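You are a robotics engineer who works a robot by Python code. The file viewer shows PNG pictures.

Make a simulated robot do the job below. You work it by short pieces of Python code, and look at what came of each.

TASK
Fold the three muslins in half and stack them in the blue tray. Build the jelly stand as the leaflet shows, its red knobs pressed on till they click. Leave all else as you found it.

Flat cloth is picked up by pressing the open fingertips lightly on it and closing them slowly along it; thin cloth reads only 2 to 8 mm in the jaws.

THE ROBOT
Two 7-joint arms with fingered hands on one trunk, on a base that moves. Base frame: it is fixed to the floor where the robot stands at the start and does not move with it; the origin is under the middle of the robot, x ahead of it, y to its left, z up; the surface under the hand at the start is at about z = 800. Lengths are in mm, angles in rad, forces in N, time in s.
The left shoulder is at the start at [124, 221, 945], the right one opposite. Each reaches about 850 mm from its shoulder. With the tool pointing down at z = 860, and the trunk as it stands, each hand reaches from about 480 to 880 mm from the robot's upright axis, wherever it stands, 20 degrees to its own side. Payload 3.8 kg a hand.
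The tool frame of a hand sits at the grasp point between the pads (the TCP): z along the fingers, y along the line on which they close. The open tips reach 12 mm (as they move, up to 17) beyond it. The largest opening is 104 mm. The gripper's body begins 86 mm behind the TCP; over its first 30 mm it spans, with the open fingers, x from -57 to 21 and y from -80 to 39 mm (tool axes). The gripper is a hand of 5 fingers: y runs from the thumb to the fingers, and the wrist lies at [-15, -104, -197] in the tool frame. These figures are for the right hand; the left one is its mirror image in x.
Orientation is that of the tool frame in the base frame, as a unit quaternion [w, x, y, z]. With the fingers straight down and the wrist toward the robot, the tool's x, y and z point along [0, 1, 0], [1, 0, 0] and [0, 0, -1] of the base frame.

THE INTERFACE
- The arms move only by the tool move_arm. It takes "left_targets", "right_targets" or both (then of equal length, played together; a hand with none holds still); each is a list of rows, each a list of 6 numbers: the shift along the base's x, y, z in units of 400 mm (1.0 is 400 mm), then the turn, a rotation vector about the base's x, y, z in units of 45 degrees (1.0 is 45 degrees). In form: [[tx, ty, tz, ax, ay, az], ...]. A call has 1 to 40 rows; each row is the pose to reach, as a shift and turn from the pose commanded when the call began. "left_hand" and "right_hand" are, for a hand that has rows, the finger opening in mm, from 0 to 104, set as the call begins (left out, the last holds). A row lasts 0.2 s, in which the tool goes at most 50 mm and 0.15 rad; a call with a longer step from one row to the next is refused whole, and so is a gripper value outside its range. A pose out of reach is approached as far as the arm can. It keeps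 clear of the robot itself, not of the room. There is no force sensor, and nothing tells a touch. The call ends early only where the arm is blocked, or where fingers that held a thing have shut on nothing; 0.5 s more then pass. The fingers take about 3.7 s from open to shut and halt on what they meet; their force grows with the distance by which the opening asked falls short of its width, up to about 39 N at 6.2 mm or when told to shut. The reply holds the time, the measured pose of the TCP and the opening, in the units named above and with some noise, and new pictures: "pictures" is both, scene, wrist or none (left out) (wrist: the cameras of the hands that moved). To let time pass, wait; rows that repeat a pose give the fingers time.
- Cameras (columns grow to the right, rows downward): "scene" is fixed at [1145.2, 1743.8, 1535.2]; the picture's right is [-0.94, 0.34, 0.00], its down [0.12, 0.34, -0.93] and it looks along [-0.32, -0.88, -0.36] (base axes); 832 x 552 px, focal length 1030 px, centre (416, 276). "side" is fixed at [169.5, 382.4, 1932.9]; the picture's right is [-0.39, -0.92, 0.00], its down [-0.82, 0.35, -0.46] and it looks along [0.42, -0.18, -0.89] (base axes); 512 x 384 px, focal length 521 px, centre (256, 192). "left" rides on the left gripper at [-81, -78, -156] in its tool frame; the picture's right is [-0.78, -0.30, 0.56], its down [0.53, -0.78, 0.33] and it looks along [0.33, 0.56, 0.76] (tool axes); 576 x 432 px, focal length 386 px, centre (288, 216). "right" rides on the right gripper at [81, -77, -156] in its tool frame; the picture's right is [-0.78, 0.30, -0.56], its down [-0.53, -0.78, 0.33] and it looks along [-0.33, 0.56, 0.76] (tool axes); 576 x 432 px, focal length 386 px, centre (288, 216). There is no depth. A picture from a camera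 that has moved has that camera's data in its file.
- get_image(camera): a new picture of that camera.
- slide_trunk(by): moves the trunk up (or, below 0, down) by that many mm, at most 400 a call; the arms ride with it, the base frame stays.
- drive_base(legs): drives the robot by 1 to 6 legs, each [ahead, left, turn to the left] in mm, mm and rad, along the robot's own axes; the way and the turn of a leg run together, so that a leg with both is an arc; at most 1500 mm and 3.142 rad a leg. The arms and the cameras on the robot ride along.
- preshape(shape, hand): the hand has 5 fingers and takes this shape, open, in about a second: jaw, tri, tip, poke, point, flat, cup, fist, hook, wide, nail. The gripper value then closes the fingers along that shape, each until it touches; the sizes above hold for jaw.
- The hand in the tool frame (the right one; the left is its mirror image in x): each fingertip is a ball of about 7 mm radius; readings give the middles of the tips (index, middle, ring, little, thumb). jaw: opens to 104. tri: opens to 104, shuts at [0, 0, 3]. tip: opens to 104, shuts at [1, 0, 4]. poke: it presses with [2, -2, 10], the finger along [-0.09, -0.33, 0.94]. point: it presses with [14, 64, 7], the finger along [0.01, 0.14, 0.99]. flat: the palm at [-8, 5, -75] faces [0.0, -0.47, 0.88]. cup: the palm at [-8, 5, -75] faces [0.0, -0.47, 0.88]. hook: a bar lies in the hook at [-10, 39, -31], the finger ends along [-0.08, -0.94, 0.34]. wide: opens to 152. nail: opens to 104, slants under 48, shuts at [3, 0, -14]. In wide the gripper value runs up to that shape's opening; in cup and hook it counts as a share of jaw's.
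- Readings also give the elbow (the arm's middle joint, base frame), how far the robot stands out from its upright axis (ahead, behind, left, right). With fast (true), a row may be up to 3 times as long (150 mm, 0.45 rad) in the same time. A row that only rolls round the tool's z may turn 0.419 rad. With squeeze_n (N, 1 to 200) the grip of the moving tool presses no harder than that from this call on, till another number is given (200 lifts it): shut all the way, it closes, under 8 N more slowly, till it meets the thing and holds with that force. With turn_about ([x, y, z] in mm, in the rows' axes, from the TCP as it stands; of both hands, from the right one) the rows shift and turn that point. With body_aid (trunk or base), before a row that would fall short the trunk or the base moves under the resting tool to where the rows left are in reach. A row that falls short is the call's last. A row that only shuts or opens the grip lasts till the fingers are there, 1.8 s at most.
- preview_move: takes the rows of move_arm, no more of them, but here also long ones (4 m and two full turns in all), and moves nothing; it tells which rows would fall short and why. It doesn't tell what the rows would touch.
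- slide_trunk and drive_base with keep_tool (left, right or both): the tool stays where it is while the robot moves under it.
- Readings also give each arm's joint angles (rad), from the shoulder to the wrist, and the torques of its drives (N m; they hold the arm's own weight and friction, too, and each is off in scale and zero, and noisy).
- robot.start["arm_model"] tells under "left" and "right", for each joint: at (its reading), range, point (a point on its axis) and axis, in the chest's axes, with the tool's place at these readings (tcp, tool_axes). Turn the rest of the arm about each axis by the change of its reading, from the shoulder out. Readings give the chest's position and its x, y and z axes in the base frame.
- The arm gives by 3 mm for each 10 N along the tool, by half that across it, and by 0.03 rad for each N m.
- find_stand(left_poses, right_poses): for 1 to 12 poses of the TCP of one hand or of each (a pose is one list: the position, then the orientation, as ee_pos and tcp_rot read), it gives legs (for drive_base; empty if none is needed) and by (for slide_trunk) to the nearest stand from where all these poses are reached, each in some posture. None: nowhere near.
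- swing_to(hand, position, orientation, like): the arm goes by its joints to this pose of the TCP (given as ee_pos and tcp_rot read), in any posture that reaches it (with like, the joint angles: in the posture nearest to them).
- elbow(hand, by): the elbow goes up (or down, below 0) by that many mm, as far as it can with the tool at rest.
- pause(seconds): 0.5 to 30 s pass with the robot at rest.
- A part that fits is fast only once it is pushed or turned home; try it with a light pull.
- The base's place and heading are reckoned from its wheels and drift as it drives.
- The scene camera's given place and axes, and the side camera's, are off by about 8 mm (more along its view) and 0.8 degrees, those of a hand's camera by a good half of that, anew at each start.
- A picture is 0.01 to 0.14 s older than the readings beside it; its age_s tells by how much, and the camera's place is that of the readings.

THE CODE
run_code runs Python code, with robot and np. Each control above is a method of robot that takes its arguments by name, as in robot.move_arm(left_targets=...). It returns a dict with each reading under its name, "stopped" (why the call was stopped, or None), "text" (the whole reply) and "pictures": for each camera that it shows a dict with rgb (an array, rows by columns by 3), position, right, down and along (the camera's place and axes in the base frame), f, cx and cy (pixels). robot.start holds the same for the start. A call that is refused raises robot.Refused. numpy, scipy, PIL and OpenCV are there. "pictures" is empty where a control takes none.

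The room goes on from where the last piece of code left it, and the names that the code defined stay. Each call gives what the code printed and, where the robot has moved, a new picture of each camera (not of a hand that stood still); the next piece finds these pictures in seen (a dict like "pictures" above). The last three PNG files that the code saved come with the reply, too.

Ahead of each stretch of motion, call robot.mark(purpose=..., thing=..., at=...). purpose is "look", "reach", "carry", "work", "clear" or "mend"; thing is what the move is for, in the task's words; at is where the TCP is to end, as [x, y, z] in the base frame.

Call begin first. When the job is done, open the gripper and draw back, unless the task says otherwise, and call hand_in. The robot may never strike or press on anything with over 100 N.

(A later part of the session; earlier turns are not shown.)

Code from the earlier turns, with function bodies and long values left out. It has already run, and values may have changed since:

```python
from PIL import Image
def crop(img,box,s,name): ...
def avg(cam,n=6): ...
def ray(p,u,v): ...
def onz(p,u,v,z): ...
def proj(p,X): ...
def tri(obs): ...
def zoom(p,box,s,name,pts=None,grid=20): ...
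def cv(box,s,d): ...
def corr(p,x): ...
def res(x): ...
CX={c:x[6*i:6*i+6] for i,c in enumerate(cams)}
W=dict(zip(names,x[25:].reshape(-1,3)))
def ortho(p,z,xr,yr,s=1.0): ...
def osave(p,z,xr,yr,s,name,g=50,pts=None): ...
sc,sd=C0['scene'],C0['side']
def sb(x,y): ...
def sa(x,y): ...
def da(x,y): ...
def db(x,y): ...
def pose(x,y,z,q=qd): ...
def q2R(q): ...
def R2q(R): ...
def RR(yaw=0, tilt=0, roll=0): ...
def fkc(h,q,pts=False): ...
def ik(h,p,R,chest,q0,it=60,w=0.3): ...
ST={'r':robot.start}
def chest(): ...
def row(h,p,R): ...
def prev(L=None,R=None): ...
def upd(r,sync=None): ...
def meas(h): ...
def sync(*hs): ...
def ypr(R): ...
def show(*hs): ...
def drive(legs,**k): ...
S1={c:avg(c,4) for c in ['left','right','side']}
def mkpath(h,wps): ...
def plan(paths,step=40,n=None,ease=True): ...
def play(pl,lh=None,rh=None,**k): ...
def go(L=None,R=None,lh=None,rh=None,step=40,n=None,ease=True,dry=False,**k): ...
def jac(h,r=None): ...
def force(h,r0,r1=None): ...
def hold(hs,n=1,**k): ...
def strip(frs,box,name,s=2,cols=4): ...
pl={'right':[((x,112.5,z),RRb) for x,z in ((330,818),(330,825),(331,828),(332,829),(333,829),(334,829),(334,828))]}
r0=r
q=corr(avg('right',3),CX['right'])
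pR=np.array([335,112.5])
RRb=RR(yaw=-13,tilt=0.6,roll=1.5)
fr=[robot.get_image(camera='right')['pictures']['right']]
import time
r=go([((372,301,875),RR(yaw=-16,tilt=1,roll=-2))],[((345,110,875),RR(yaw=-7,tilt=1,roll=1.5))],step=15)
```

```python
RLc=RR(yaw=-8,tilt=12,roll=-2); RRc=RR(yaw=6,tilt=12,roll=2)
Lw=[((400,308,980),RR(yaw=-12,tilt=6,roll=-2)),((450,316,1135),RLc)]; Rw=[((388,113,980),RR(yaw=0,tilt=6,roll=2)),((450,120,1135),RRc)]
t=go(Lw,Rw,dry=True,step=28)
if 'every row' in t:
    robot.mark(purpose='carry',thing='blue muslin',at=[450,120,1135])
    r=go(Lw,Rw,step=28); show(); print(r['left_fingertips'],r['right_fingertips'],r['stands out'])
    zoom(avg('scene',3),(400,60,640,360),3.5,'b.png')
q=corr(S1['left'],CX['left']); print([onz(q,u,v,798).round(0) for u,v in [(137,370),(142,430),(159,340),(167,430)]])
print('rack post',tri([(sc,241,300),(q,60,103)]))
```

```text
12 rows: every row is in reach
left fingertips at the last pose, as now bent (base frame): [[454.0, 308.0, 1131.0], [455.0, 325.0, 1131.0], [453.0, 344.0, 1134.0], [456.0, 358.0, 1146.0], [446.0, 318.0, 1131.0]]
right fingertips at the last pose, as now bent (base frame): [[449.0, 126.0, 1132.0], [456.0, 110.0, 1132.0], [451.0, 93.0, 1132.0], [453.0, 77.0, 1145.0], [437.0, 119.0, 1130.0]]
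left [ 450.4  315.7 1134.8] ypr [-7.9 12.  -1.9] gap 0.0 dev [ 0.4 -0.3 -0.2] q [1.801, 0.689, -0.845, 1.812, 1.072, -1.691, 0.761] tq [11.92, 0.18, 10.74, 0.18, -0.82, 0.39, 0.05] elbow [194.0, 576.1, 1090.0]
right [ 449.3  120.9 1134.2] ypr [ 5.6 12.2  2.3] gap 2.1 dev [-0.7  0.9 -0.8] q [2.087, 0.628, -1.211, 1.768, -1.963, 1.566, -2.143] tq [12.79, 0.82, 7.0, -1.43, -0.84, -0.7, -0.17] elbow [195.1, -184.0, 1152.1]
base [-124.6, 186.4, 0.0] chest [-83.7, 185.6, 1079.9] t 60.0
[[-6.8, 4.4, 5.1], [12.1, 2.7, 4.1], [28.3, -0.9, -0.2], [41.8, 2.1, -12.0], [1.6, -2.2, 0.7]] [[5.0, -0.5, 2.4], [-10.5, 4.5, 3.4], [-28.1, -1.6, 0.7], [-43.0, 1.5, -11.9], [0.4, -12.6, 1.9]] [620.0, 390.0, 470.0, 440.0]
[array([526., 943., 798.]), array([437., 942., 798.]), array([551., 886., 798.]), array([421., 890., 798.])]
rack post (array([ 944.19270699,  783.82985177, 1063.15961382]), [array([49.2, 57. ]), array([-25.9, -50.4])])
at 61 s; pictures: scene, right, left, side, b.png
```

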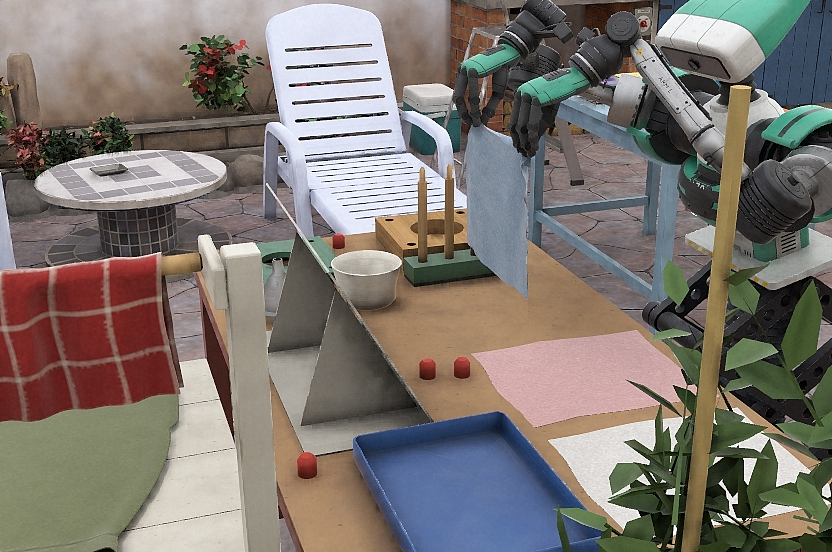

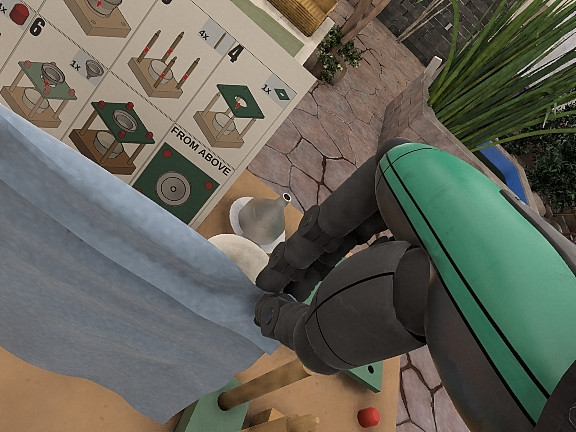

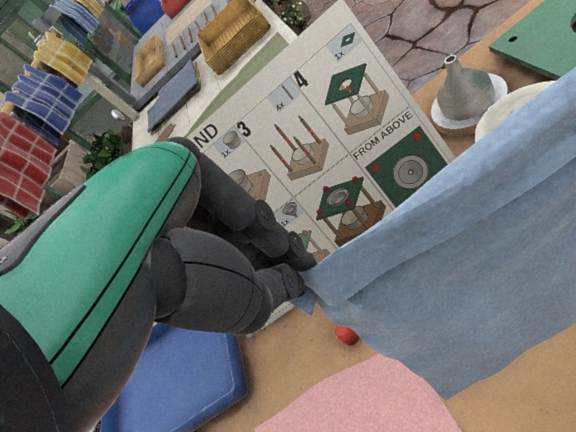

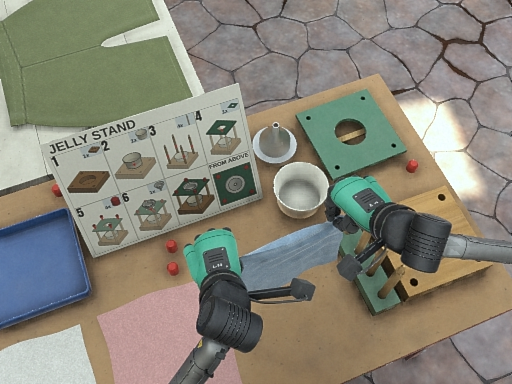

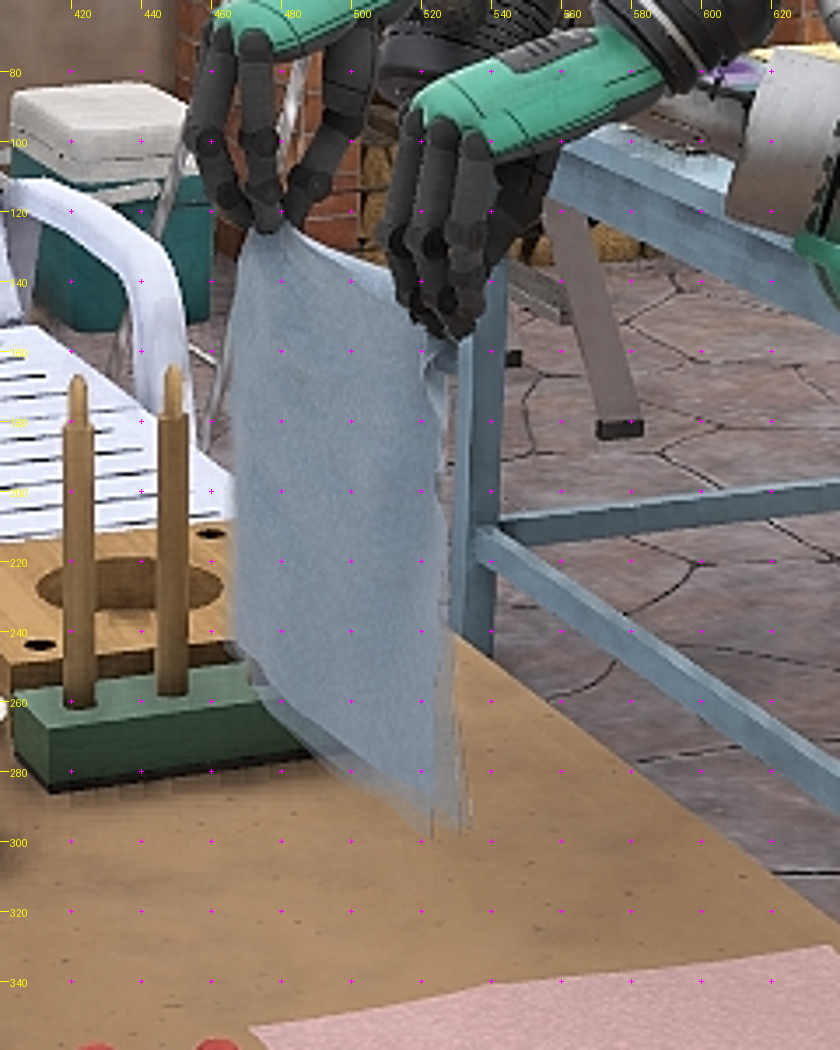

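```python
time.sleep(2)
S4={c:avg(c,2) for c in ['left','right','scene']}
C4={c:corr(S4[c],CX[c]) for c in S4}
zoom(S4['scene'],(440,200,560,320),6,'a.png',grid=10)
Image.fromarray(np.hstack([S4['left']['rgb'],S4['right']['rgb']])).save('b.png')
cp,cR=chest()
def chk(h,poses,dxy,q0=None,ch=None):
    q=np.array(q0 if q0 is not None else ST['r'][h+'_joint angles']); cp,cR=ch or chest()
    for p,R in poses:
        q,err,mg,Pn=ik(h,p,R,(cp+np.r_[dxy,0],cR),q)
        print(h,np.round(p),'err %.1f'%err,'margin %.2f j%d'%(mg.min(),mg.argmin()+1),'q',q.round(2),'elbow',Pn[3].round(0),'j6',Pn[5].round(0))
for d in ([100,430],[130,480]):
    print(d)
    chk('left',[((645,838,1090),RR(-6,15,-2)),((765,838,940),RR(-6,25,-2)),((665,838,833),RR(-6,15,-2))],d)
    chk('right',[((645,642,1090),RR(6,15,2)),((765,642,940),RR(6,25,2)),((665,642,833),RR(6,15,2))],d)
```

```text
[100, 430]
left [ 645  838 1090] err 0.0 margin 0.69 j6 q [ 1.81  0.86 -1.04  1.58  1.11 -1.31  0.56] elbow [ 265. 1041. 1087.] j6 [ 496.  876. 1253.]
left [765 838 940] err 0.0 margin 1.10 j2 q [ 1.54  0.69 -1.12  1.25  0.84 -0.76  0.54] elbow [ 291. 1003. 1020.] j6 [ 591.  878. 1074.]
left [665 838 833] err 0.0 margin 0.89 j4 q [ 1.32  0.91 -1.14  1.63  0.75 -0.85  0.74] elbow [ 238. 1051.  988.] j6 [516. 876. 996.]
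right [ 645  642 1090] err 0.0 margin 0.71 j2 q [ 2.24  0.3  -1.63  1.35 -1.93  1.19 -2.08] elbow [ 317.  336. 1190.] j6 [ 496.  604. 1253.]
right [765 642 940] err 0.0 margin 0.53 j2 q [ 1.98  0.13 -1.89  0.99 -2.25  0.72 -1.9 ] elbow [ 345.  385. 1113.] j6 [ 591.  602. 1074.]
right [665 642 833] err 0.0 margin 0.49 j5 q [ 1.9   0.28 -1.92  1.4  -2.37  0.89 -1.67] elbow [ 343.  340. 1089.] j6 [516. 604. 996.]
[130, 480]
left [ 645  838 1090] err 0.0 margin 0.65 j6 q [ 1.87  0.84 -1.13  1.72  1.1  -1.35  0.73] elbow [ 297. 1087. 1098.] j6 [ 496.  876. 1253.]
left [765 838 940] err 0.0 margin 1.08 j4 q [ 1.57  0.72 -1.22  1.44  0.71 -0.84  0.78] elbow [ 319. 1058. 1025.] j6 [ 591.  878. 1074.]
left [665 838 833] err 0.0 margin 0.74 j4 q [ 1.36  0.89 -1.23  1.77  0.64 -0.94  0.94] elbow [ 273. 1097.  991.] j6 [516. 876. 996.]
right [ 645  642 1090] err 0.0 margin 0.73 j1 q [ 2.24  0.51 -1.59  1.59 -1.95  1.24 -2.06] elbow [ 330.  329. 1183.] j6 [ 496.  604. 1253.]
right [765 642 940] err 0.0 margin 0.51 j5 q [ 2.01  0.36 -1.88  1.3  -2.36  0.78 -1.81] elbow [ 364.  367. 1121.] j6 [ 591.  602. 1074.]
right [665 642 833] err 0.0 margin 0.40 j5 q [ 1.89  0.49 -1.89  1.64 -2.46  0.94 -1.65] elbow [ 356.  331. 1086.] j6 [516. 604. 996.]
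at 63 s; pictures: a.png, b.png
```

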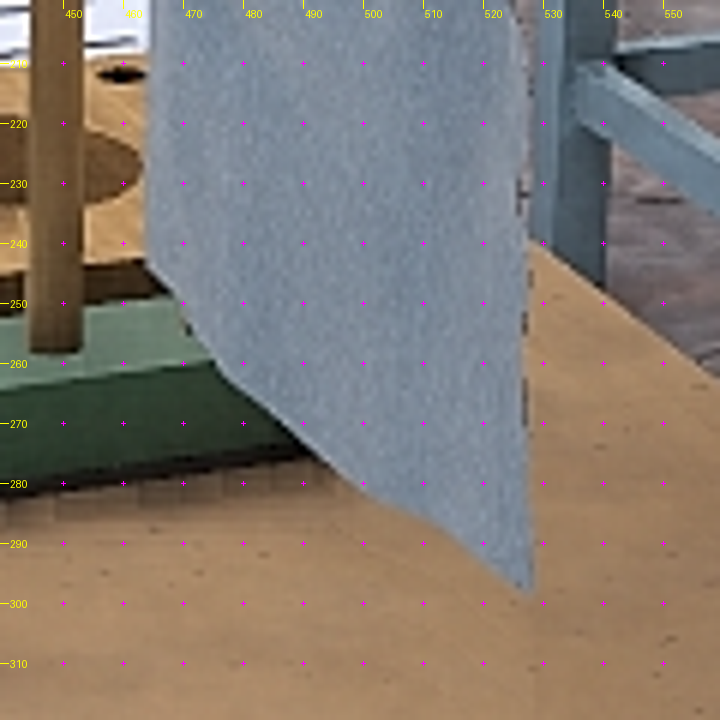

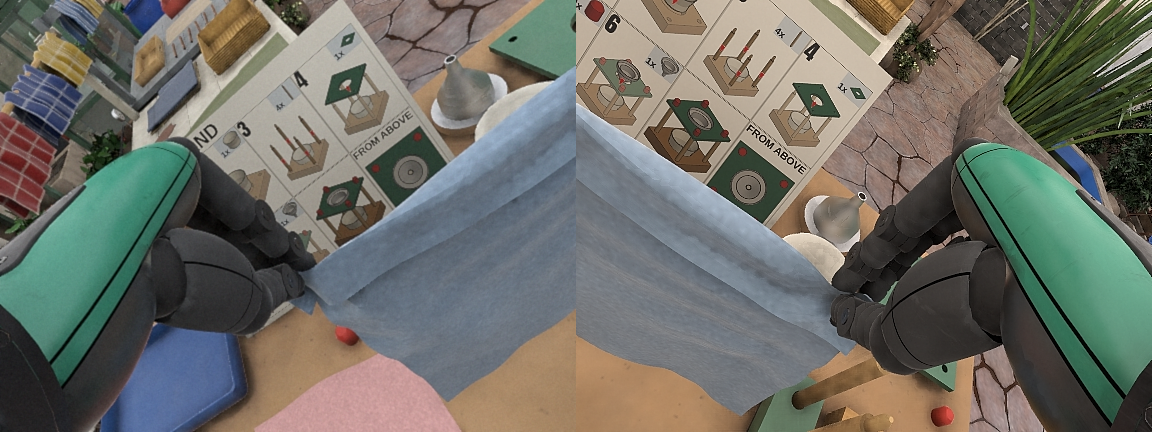

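```python
print(tri([(C4['scene'],528.3,299),(C4['left'],446.5,401.5)]))
print(tri([(C4['scene'],463.5,242.5),(C4['right'],165.5,414.5)]))
print(tri([(C4['left'],312,315),(C4['scene'],526,165)]))
robot.mark(purpose='carry',thing='blue muslin',at=[550,550,1135])
r=drive([[100,430,0]]); show(); print(r['left_fingertips'],r['right_fingertips'])
```

```text
(array([443.32903745, 325.11047654, 872.25164308]), [array([-0.6, -0.1]), array([0.1, 1.3])])
(array([454.856447  ,  80.4984378 , 890.20978723]), [array([1.1, 0.5]), array([ 2.3, -1.6])])
(array([ 450.82698476,  323.8414292 , 1100.00992725]), [array([-0.3, -4.4]), array([1.4, 0.6])])
left [ 551.9  751.6 1134.8] ypr [-8.1 12.1 -1.8] gap 0.0 dev [0. 0. 0.] q [1.803, 0.689, -0.846, 1.812, 1.07, -1.691, 0.759] tq [11.86, -0.07, 10.51, -0.05, -0.8, 0.4, -0.03] elbow [295.9, 1012.0, 1090.0]
right [ 549.9  556.3 1134. ] ypr [ 5.6 11.9  1.8] gap 2.1 dev [0. 0. 0.] q [2.091, 0.627, -1.213, 1.765, -1.962, 1.571, -2.149] tq [13.48, 0.04, 7.01, -1.9, -0.76, -0.45, -0.24] elbow [295.8, 252.0, 1152.0]
base [-16.6, 621.5, -0.001] chest [17.6, 622.5, 1080.1] t 65.9
[[-6.8, 4.4, 5.1], [12.1, 2.7, 4.1], [28.3, -0.9, -0.2], [41.8, 2.1, -12.0], [1.6, -0.1, 1.1]] [[5.0, -0.5, 2.4], [-10.5, 4.5, 3.4], [-28.1, -1.6, 0.7], [-43.0, 1.5, -11.9], [0.4, -12.6, 1.9]]
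at 66 s; pictures: scene, right, left, side
```

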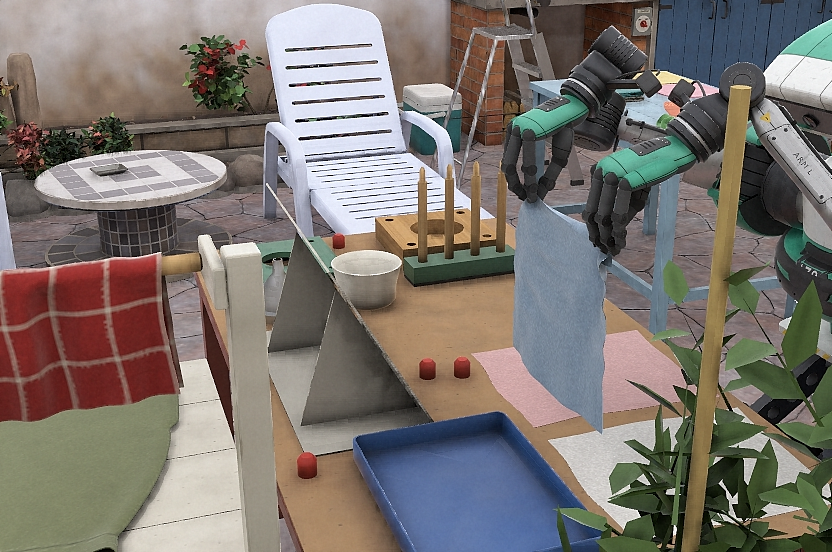

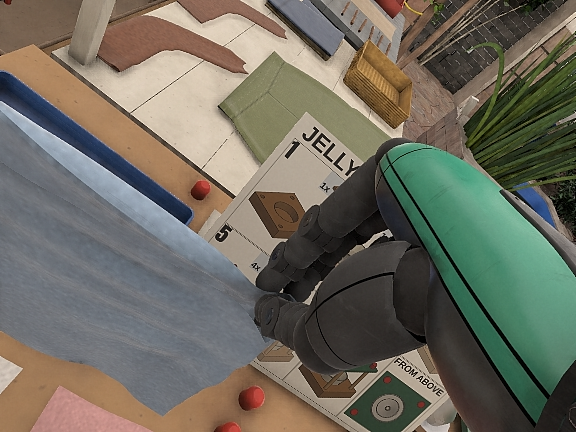

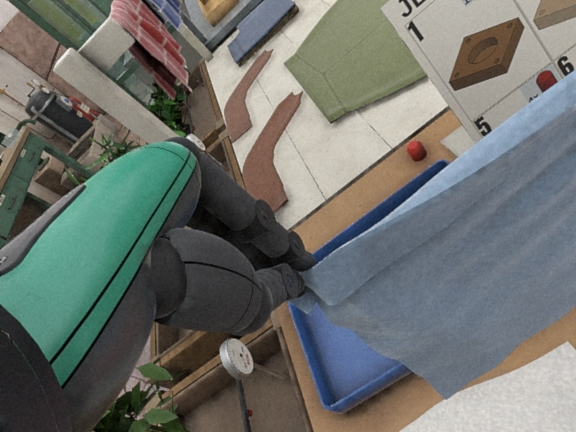

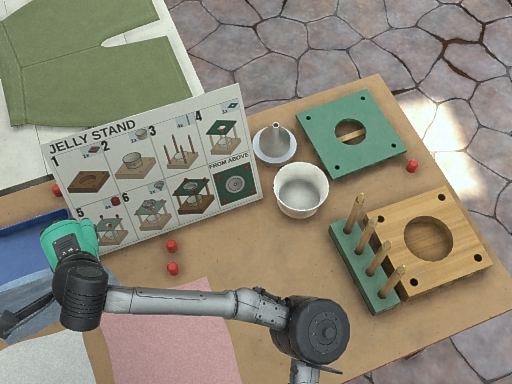

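```python
S5={c:avg(c,3) for c in ['left','right']}
C5={c:corr(S5[c],CX[c]) for c in S5}
W['k3']=np.array([889.5,594,825.5]);W['t_nr']=np.array([611.2,587.9,831.2]);W['t_fr']=np.array([820.5,584.3,831.6]);W['t_nl']=np.array([620.9,892.6,831.4])
W['t_fl']=W['t_nl']+W['t_fr']-W['t_nr']
for c,n in (('left','a.png'),('right','b.png')):
    q=C5[c]; pts=[proj(q,W[k])-0.5 for k in W if (W[k]-q['position'])@q['along']>0]
    zoom(q,(0,0,576,432),2.4,n,pts=pts)
for z in (700,800,900,1000,1100): print(z,onz(C5['left'],150,372,z).round(),onz(C5['left'],120,415,z).round())
```

```text
700 [ 966. 1352.  700.] [ 917. 1454.  700.]
800 [ 873. 1236.  800.] [ 832. 1321.  800.]
900 [ 779. 1121.  900.] [ 747. 1188.  900.]
1000 [ 685. 1006. 1000.] [ 662. 1055. 1000.]
1100 [ 591.  890. 1100.] [ 577.  921. 1100.]
at 67 s; pictures: a.png, b.png
```

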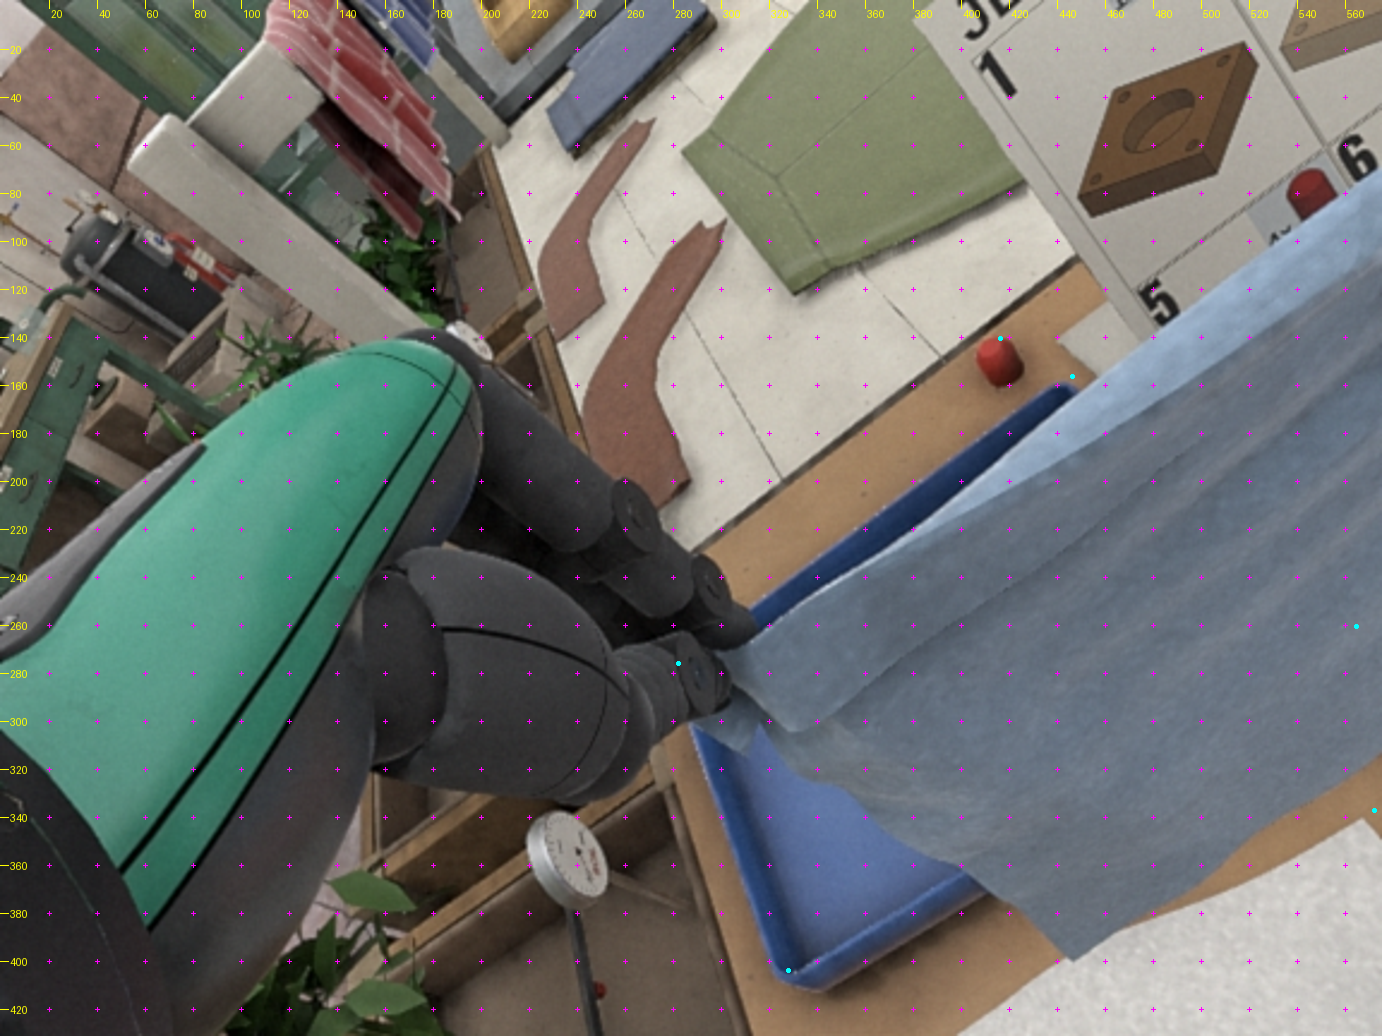

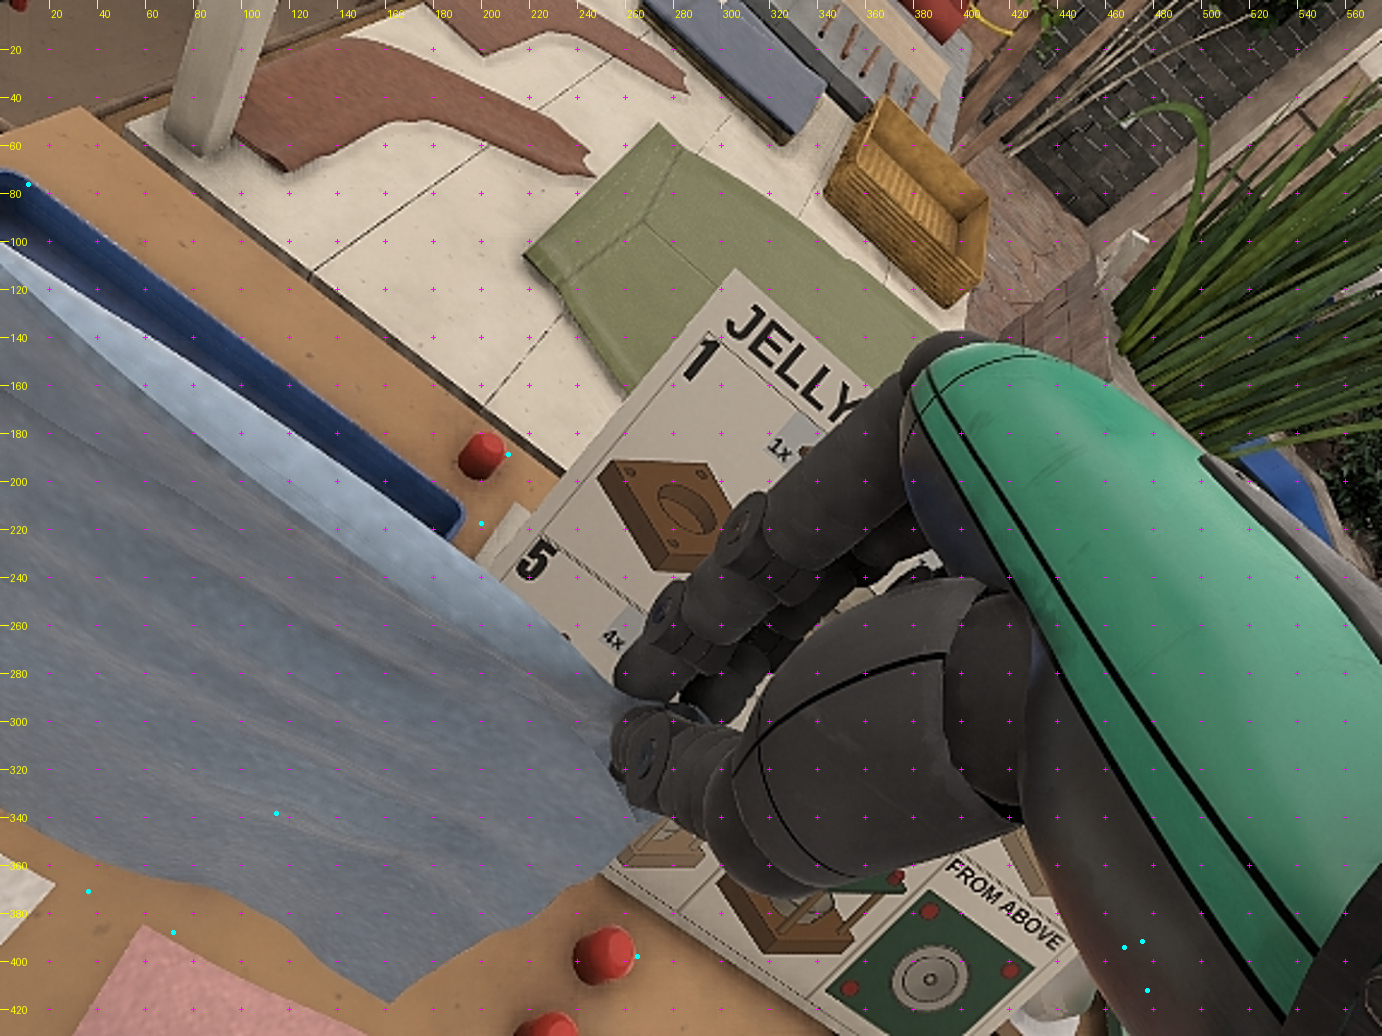

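```python
for c,n,uv,z in [('right','k_fl',(58.5,385.5),798),('right','w_fr',(22.5,368),798),('right','k3',(203,186),825.5),('left','w_fr',(568,341),798),('left','k3',(414,145),825.5)]:
    print(c,n,(onz(C5[c],*uv,z)-W[n]).round(1))
off=np.array([-3,8,0.])
def layA(x0,yl,yr,Ll,Lr,zf):
    out=[]
    for h,y,Lh,dx,yaw,ro in (('left',yl,Ll,3,-8,-4),('right',yr,Lr,-3,3,-4)):
        xx=x0+dx
        out.append([(np.array([xx-8,y,zf+Lh+48])+off,RR(yaw,14,ro/2)),(np.array([xx,y,zf+Lh+4])+off,RR(yaw,15,ro)),(np.array([xx+22,y,zf+Lh-14])+off,RR(yaw,17,ro)),
                    (np.array([xx+90,y-1,zf+Lh-80])+off,RR(yaw,21,ro)),(np.array([xx+157,y-2,zf+Lh-147])+off,RR(yaw,24,ro))])
    return out
Lw,Rw=layA(646,830,634,263,244,801)
t=go(Lw,Rw,dry=True,step=20)
if 'every row' in t:
    robot.mark(purpose='carry',thing='blue muslin',at=list(Rw[1][0]))
    r=go(Lw[:2],Rw[:2],step=18,squeeze_n=10); time.sleep(1.0); show(); print(r['left_fingertips'],r['right_fingertips'])
    zoom(avg('scene',2),(330,150,700,552),2.8,'a.png')
```

```text
right k_fl [-3.2 13.   0.1]
right w_fr [-3.1 12.8 -0.1]
right k3 [-5.7 14.6  0. ]
left w_fr [-0.5  5.5 -0.1]
left k3 [-2.7  7.2  0. ]
21 rows: every row is in reach
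left fingertips at the last pose, as now bent (base frame): [[807.0, 828.0, 915.0], [809.0, 847.0, 914.0], [806.0, 863.0, 915.0], [807.0, 878.0, 927.0], [802.0, 838.0, 916.0]]
right fingertips at the last pose, as now bent (base frame): [[798.0, 644.0, 895.0], [803.0, 629.0, 898.0], [797.0, 611.0, 899.0], [795.0, 597.0, 913.0], [786.0, 639.0, 891.0]]
left [ 646.1  837.5 1067.7] ypr [-8.3 15.1 -3.8] gap 0.0 dev [ 0.1 -0.5 -0.3] q [1.614, 0.819, -0.833, 1.611, 1.045, -1.337, 0.496] tq [13.42, 1.52, 11.98, 1.14, -0.92, 0.33, -0.1] elbow [272.0, 1041.1, 1048.9]
right [ 640.4  642.2 1048.6] ypr [ 3.  15.1 -3.8] gap 1.9 dev [ 0.4  0.2 -0.4] q [2.021, 0.276, -1.435, 1.415, -2.227, 1.415, -2.066] tq [16.07, 2.92, 7.05, -1.45, -0.93, 0.17, -0.39] elbow [338.0, 349.1, 1135.9]
base [-16.6, 621.4, -0.001] chest [17.7, 622.2, 1079.1] t 69.4
[[-6.2, 4.7, 5.0], [11.7, 4.3, 6.1], [28.3, -0.9, -0.2], [41.8, 2.1, -12.0], [4.1, -2.8, 2.3]] [[5.0, -0.5, 2.4], [-11.5, 4.2, 3.6], [-28.1, -1.6, 0.7], [-43.0, 1.5, -11.9], [-0.6, -11.9, 1.5]]
at 71 s; pictures: scene, right, left, side, a.png
```

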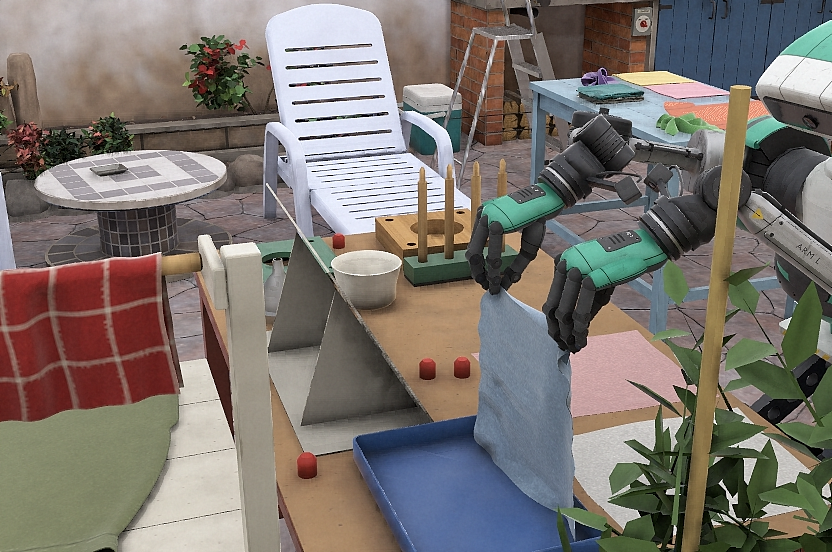

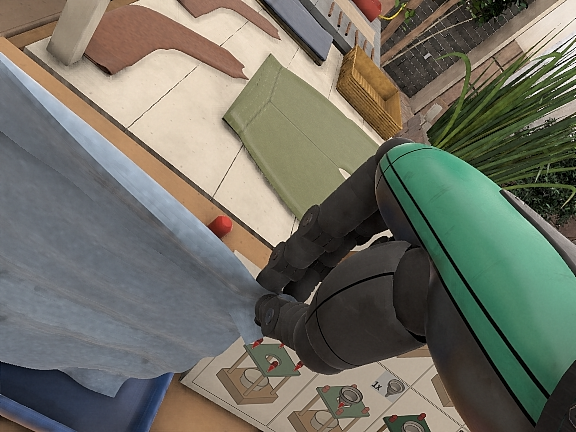

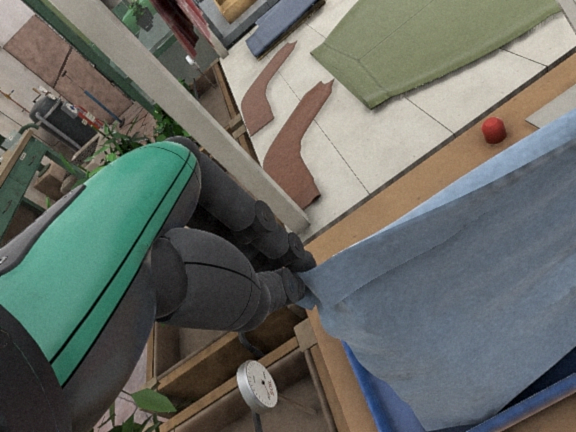

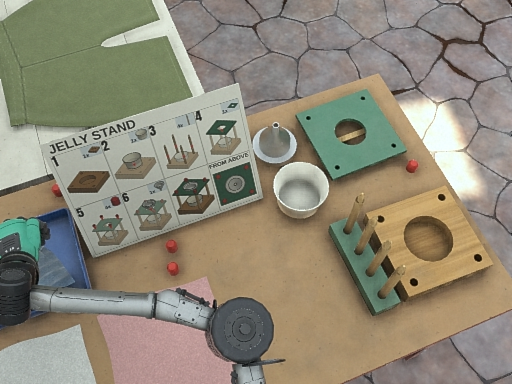

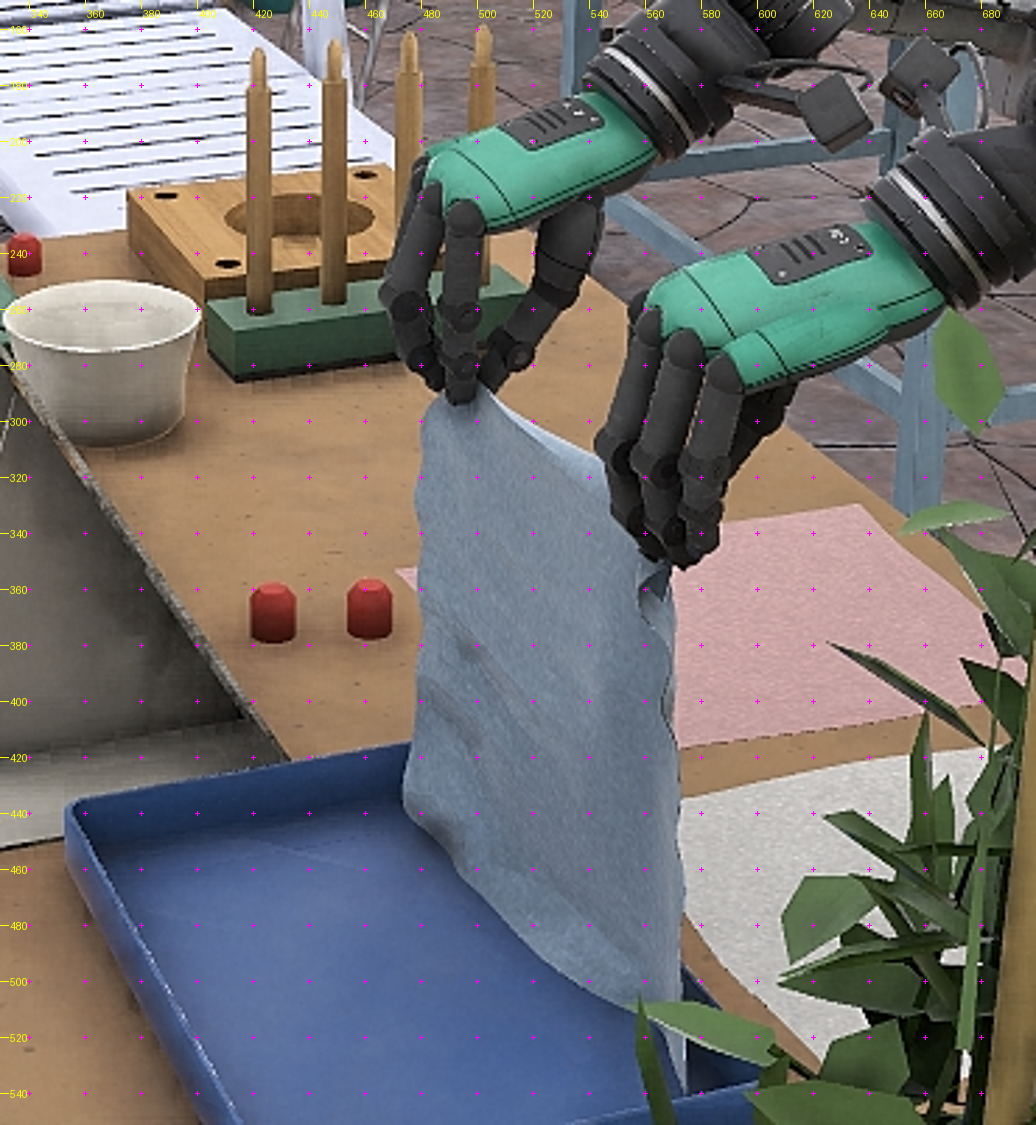

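```python
robot.mark(purpose='work',thing='blue muslin',at=list(Rw[-1][0]))
r=go(Lw[2:],Rw[2:],step=16); show(); print(r['left_fingertips'],r['right_fingertips'])
S6={c:avg(c,2) for c in ['left','right','scene','side']}
C6={c:corr(S6[c],CX[c]) for c in S6}
zoom(S6['scene'],(300,250,700,552),3,'a.png')
osave(C6['scene'],802,(580,860),(560,920),2.6,'b.png',g=20)
osave(C6['side'],802,(580,860),(560,920),2.6,'c.png',g=20)
```

```text
left [802.7 834.2 916. ] ypr [-7.8 23.7 -4. ] gap 0.0 dev [-0.3 -1.8 -1. ] q [1.471, 0.485, -0.899, 0.949, 0.888, -0.73, 0.225] tq [16.48, 2.58, 9.77, 3.21, -0.98, 0.66, -0.12] elbow [317.1, 958.8, 999.0]
right [796.3 640.4 898. ] ypr [ 3.1 24.1 -4. ] gap 1.9 dev [-0.7  0.4 -0. ] q [1.758, -0.065, -1.604, 0.607, -2.471, 0.785, -2.117] tq [18.17, 2.54, 3.74, -1.62, -0.91, 0.21, -0.39] elbow [344.9, 449.1, 1055.0]
base [-16.6, 621.4, -0.001] chest [17.6, 621.9, 1079.2] t 74.1
[[-6.2, 4.7, 5.0], [11.7, 4.3, 6.1], [28.3, -0.9, -0.2], [41.8, 2.1, -12.0], [4.1, -2.8, 2.3]] [[5.0, -0.5, 2.4], [-11.5, 4.2, 3.6], [-28.1, -1.6, 0.7], [-43.0, 1.5, -11.9], [-1.2, -13.2, 2.0]]
at 74 s; pictures: scene, right, left, side, a.png, b.png, c.png
```

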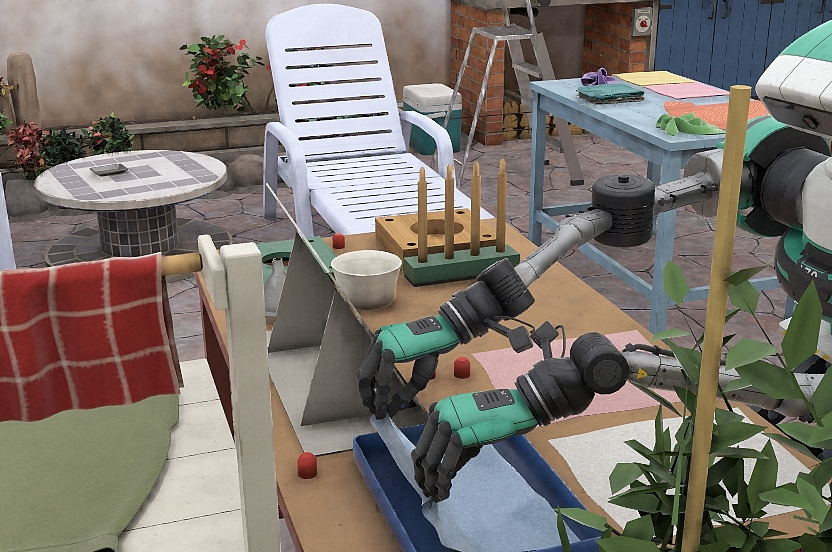

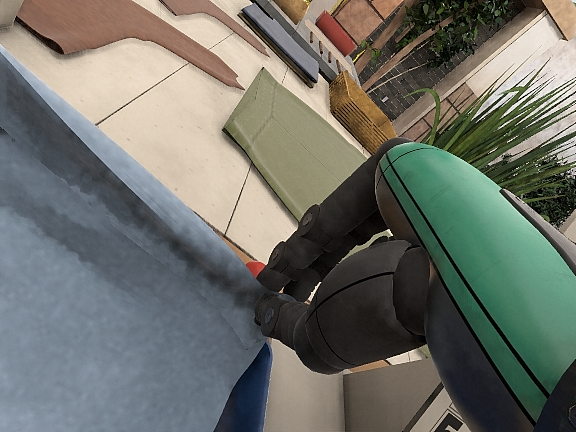

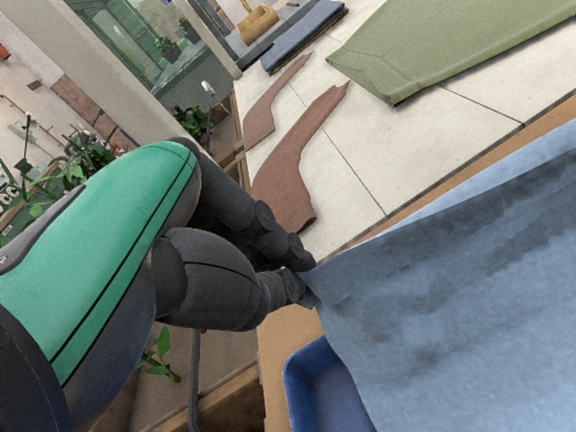

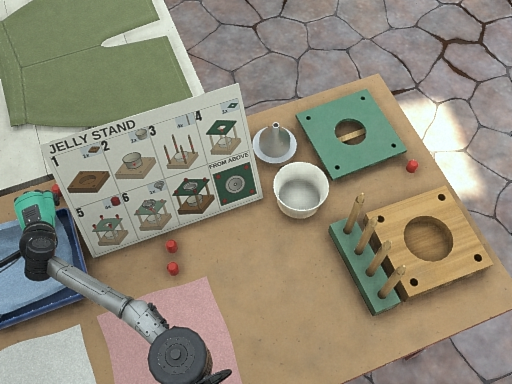

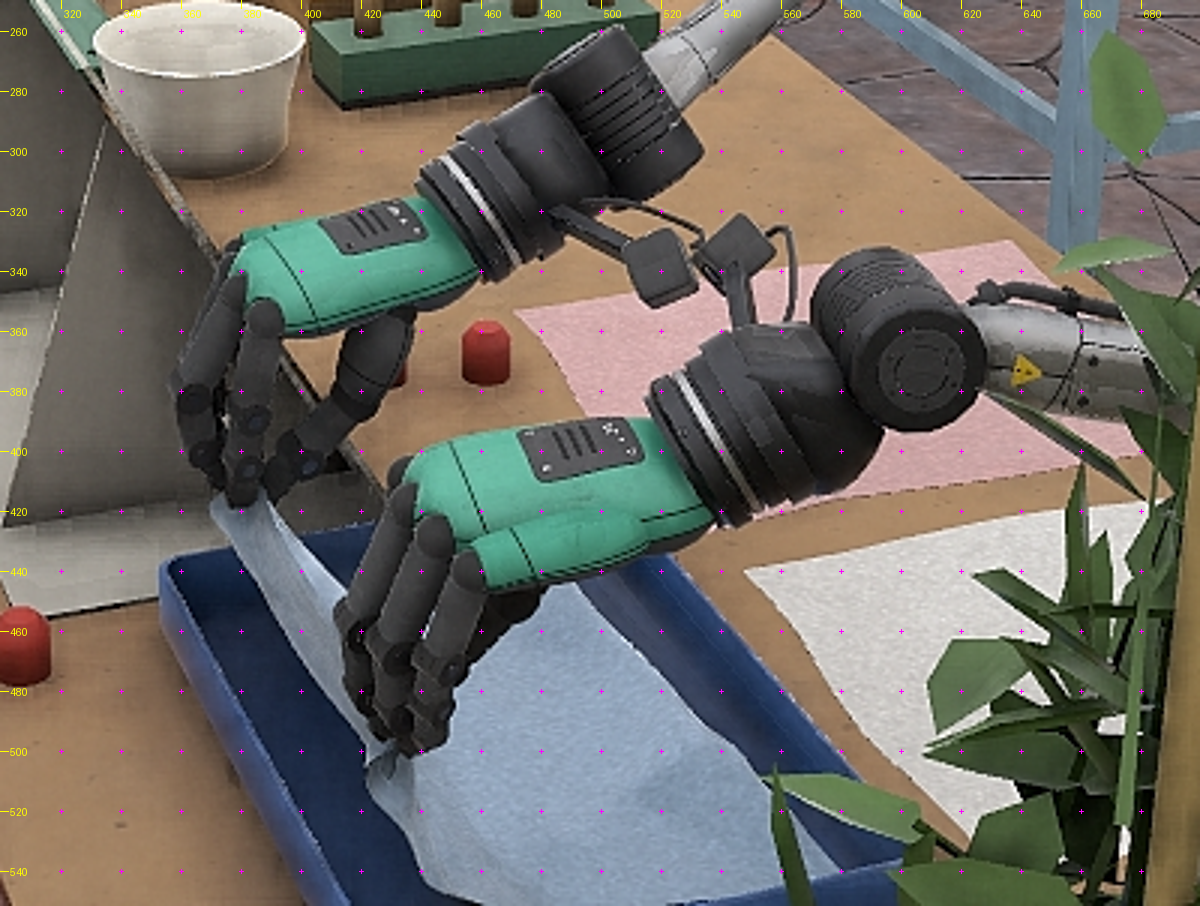

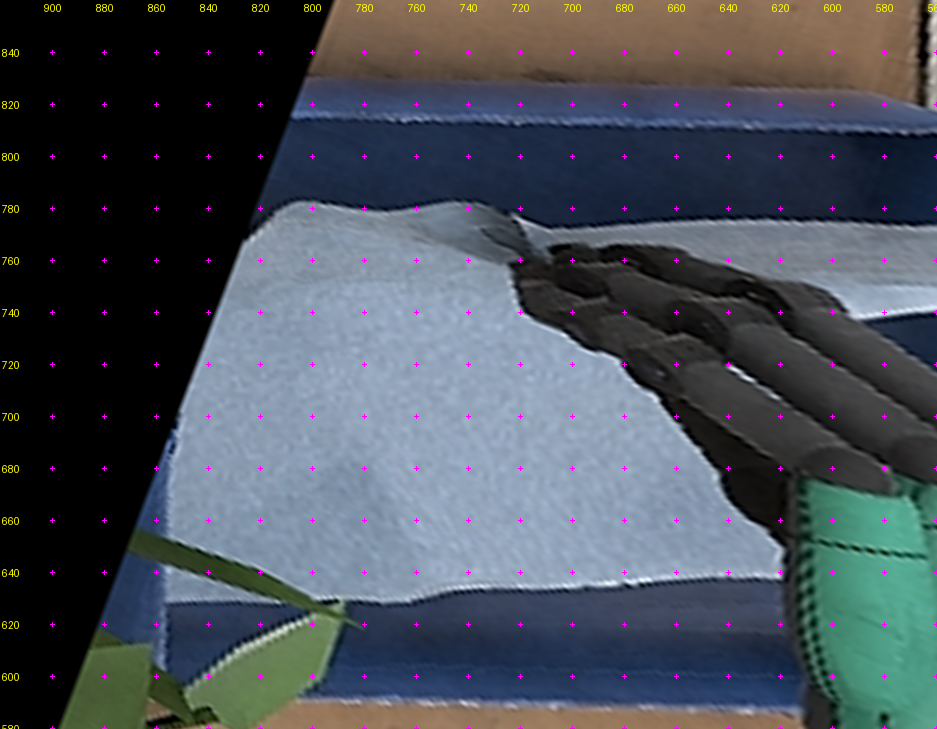

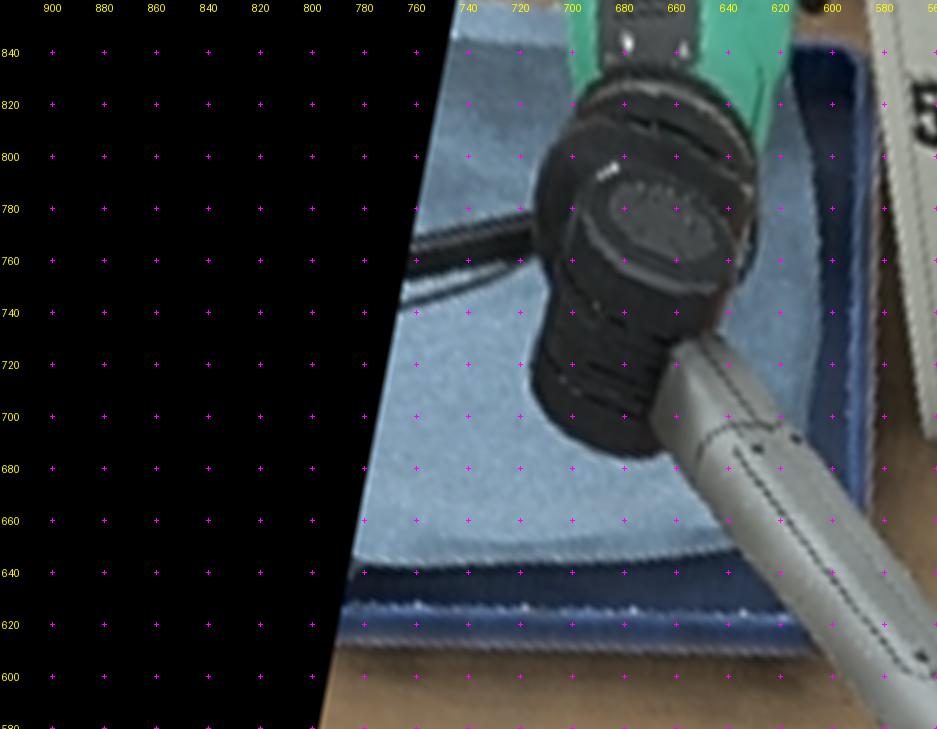

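```python
Lw=[((762,835,910),RR(-8,19,-5)),((716,836,878),RR(-8,12,-6.5)),((688,837,848),RR(-8,6,-7.5)),((673,837,829),RR(-8,3,-8))]
Rw=[((766,640,893),RR(3,19,-5)),((731,640,867),RR(3,12,-6.5)),((710,641,844),RR(3,6,-7.5)),((698,641,829),RR(3,3,-8))]
t=go(Lw,Rw,dry=True,step=16)
if 'every row' in t:
    robot.mark(purpose='work',thing='blue muslin',at=list(Rw[-1][0]))
    r=go(Lw,Rw,step=16); show(); print(r['left_fingertips'],r['right_fingertips'])
    S6={c:avg(c,2) for c in ['left','right','scene','side']}
    C6={c:corr(S6[c],CX[c]) for c in S6}
    zoom(S6['scene'],(340,380,640,552),4,'a.png')
```

```text
12 rows: every row is in reach
left fingertips at the last pose, as now bent (base frame): [[677.0, 828.0, 826.0], [678.0, 847.0, 822.0], [676.0, 864.0, 826.0], [680.0, 879.0, 836.0], [670.0, 840.0, 827.0]]
right fingertips at the last pose, as now bent (base frame): [[698.0, 645.0, 826.0], [702.0, 629.0, 828.0], [698.0, 613.0, 832.0], [701.0, 600.0, 847.0], [685.0, 639.0, 827.0]]
left [673.1 834.8 829.3] ypr [-8.   3.2 -8. ] gap 0.0 dev [ 0.1 -2.2  0.3] q [1.278, 0.742, -0.927, 1.396, 1.007, -1.049, 0.419] tq [13.5, 3.28, 11.77, 2.23, -0.73, 0.08, -0.25] elbow [265.0, 1023.0, 970.1]
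right [697.6 641.4 828.9] ypr [ 3.3  3.2 -7.9] gap 1.9 dev [-0.4  0.4 -0.1] q [1.723, 0.049, -1.599, 0.918, -2.258, 1.138, -2.201] tq [17.69, 2.41, 5.22, -1.06, -1.05, 0.25, -0.37] elbow [348.2, 416.0, 1045.9]
base [-16.6, 621.4, -0.001] chest [17.6, 622.0, 1079.7] t 76.9
[[-6.2, 4.7, 5.0], [11.9, 4.5, 6.0], [28.3, -0.9, -0.2], [41.8, 2.1, -12.0], [2.7, -2.2, 1.8]] [[5.0, -0.5, 2.4], [-11.5, 4.2, 3.6], [-28.1, -1.6, 0.7], [-43.0, 1.5, -11.9], [-0.6, -12.7, 2.0]]
at 77 s; pictures: scene, right, left, side, a.png
```

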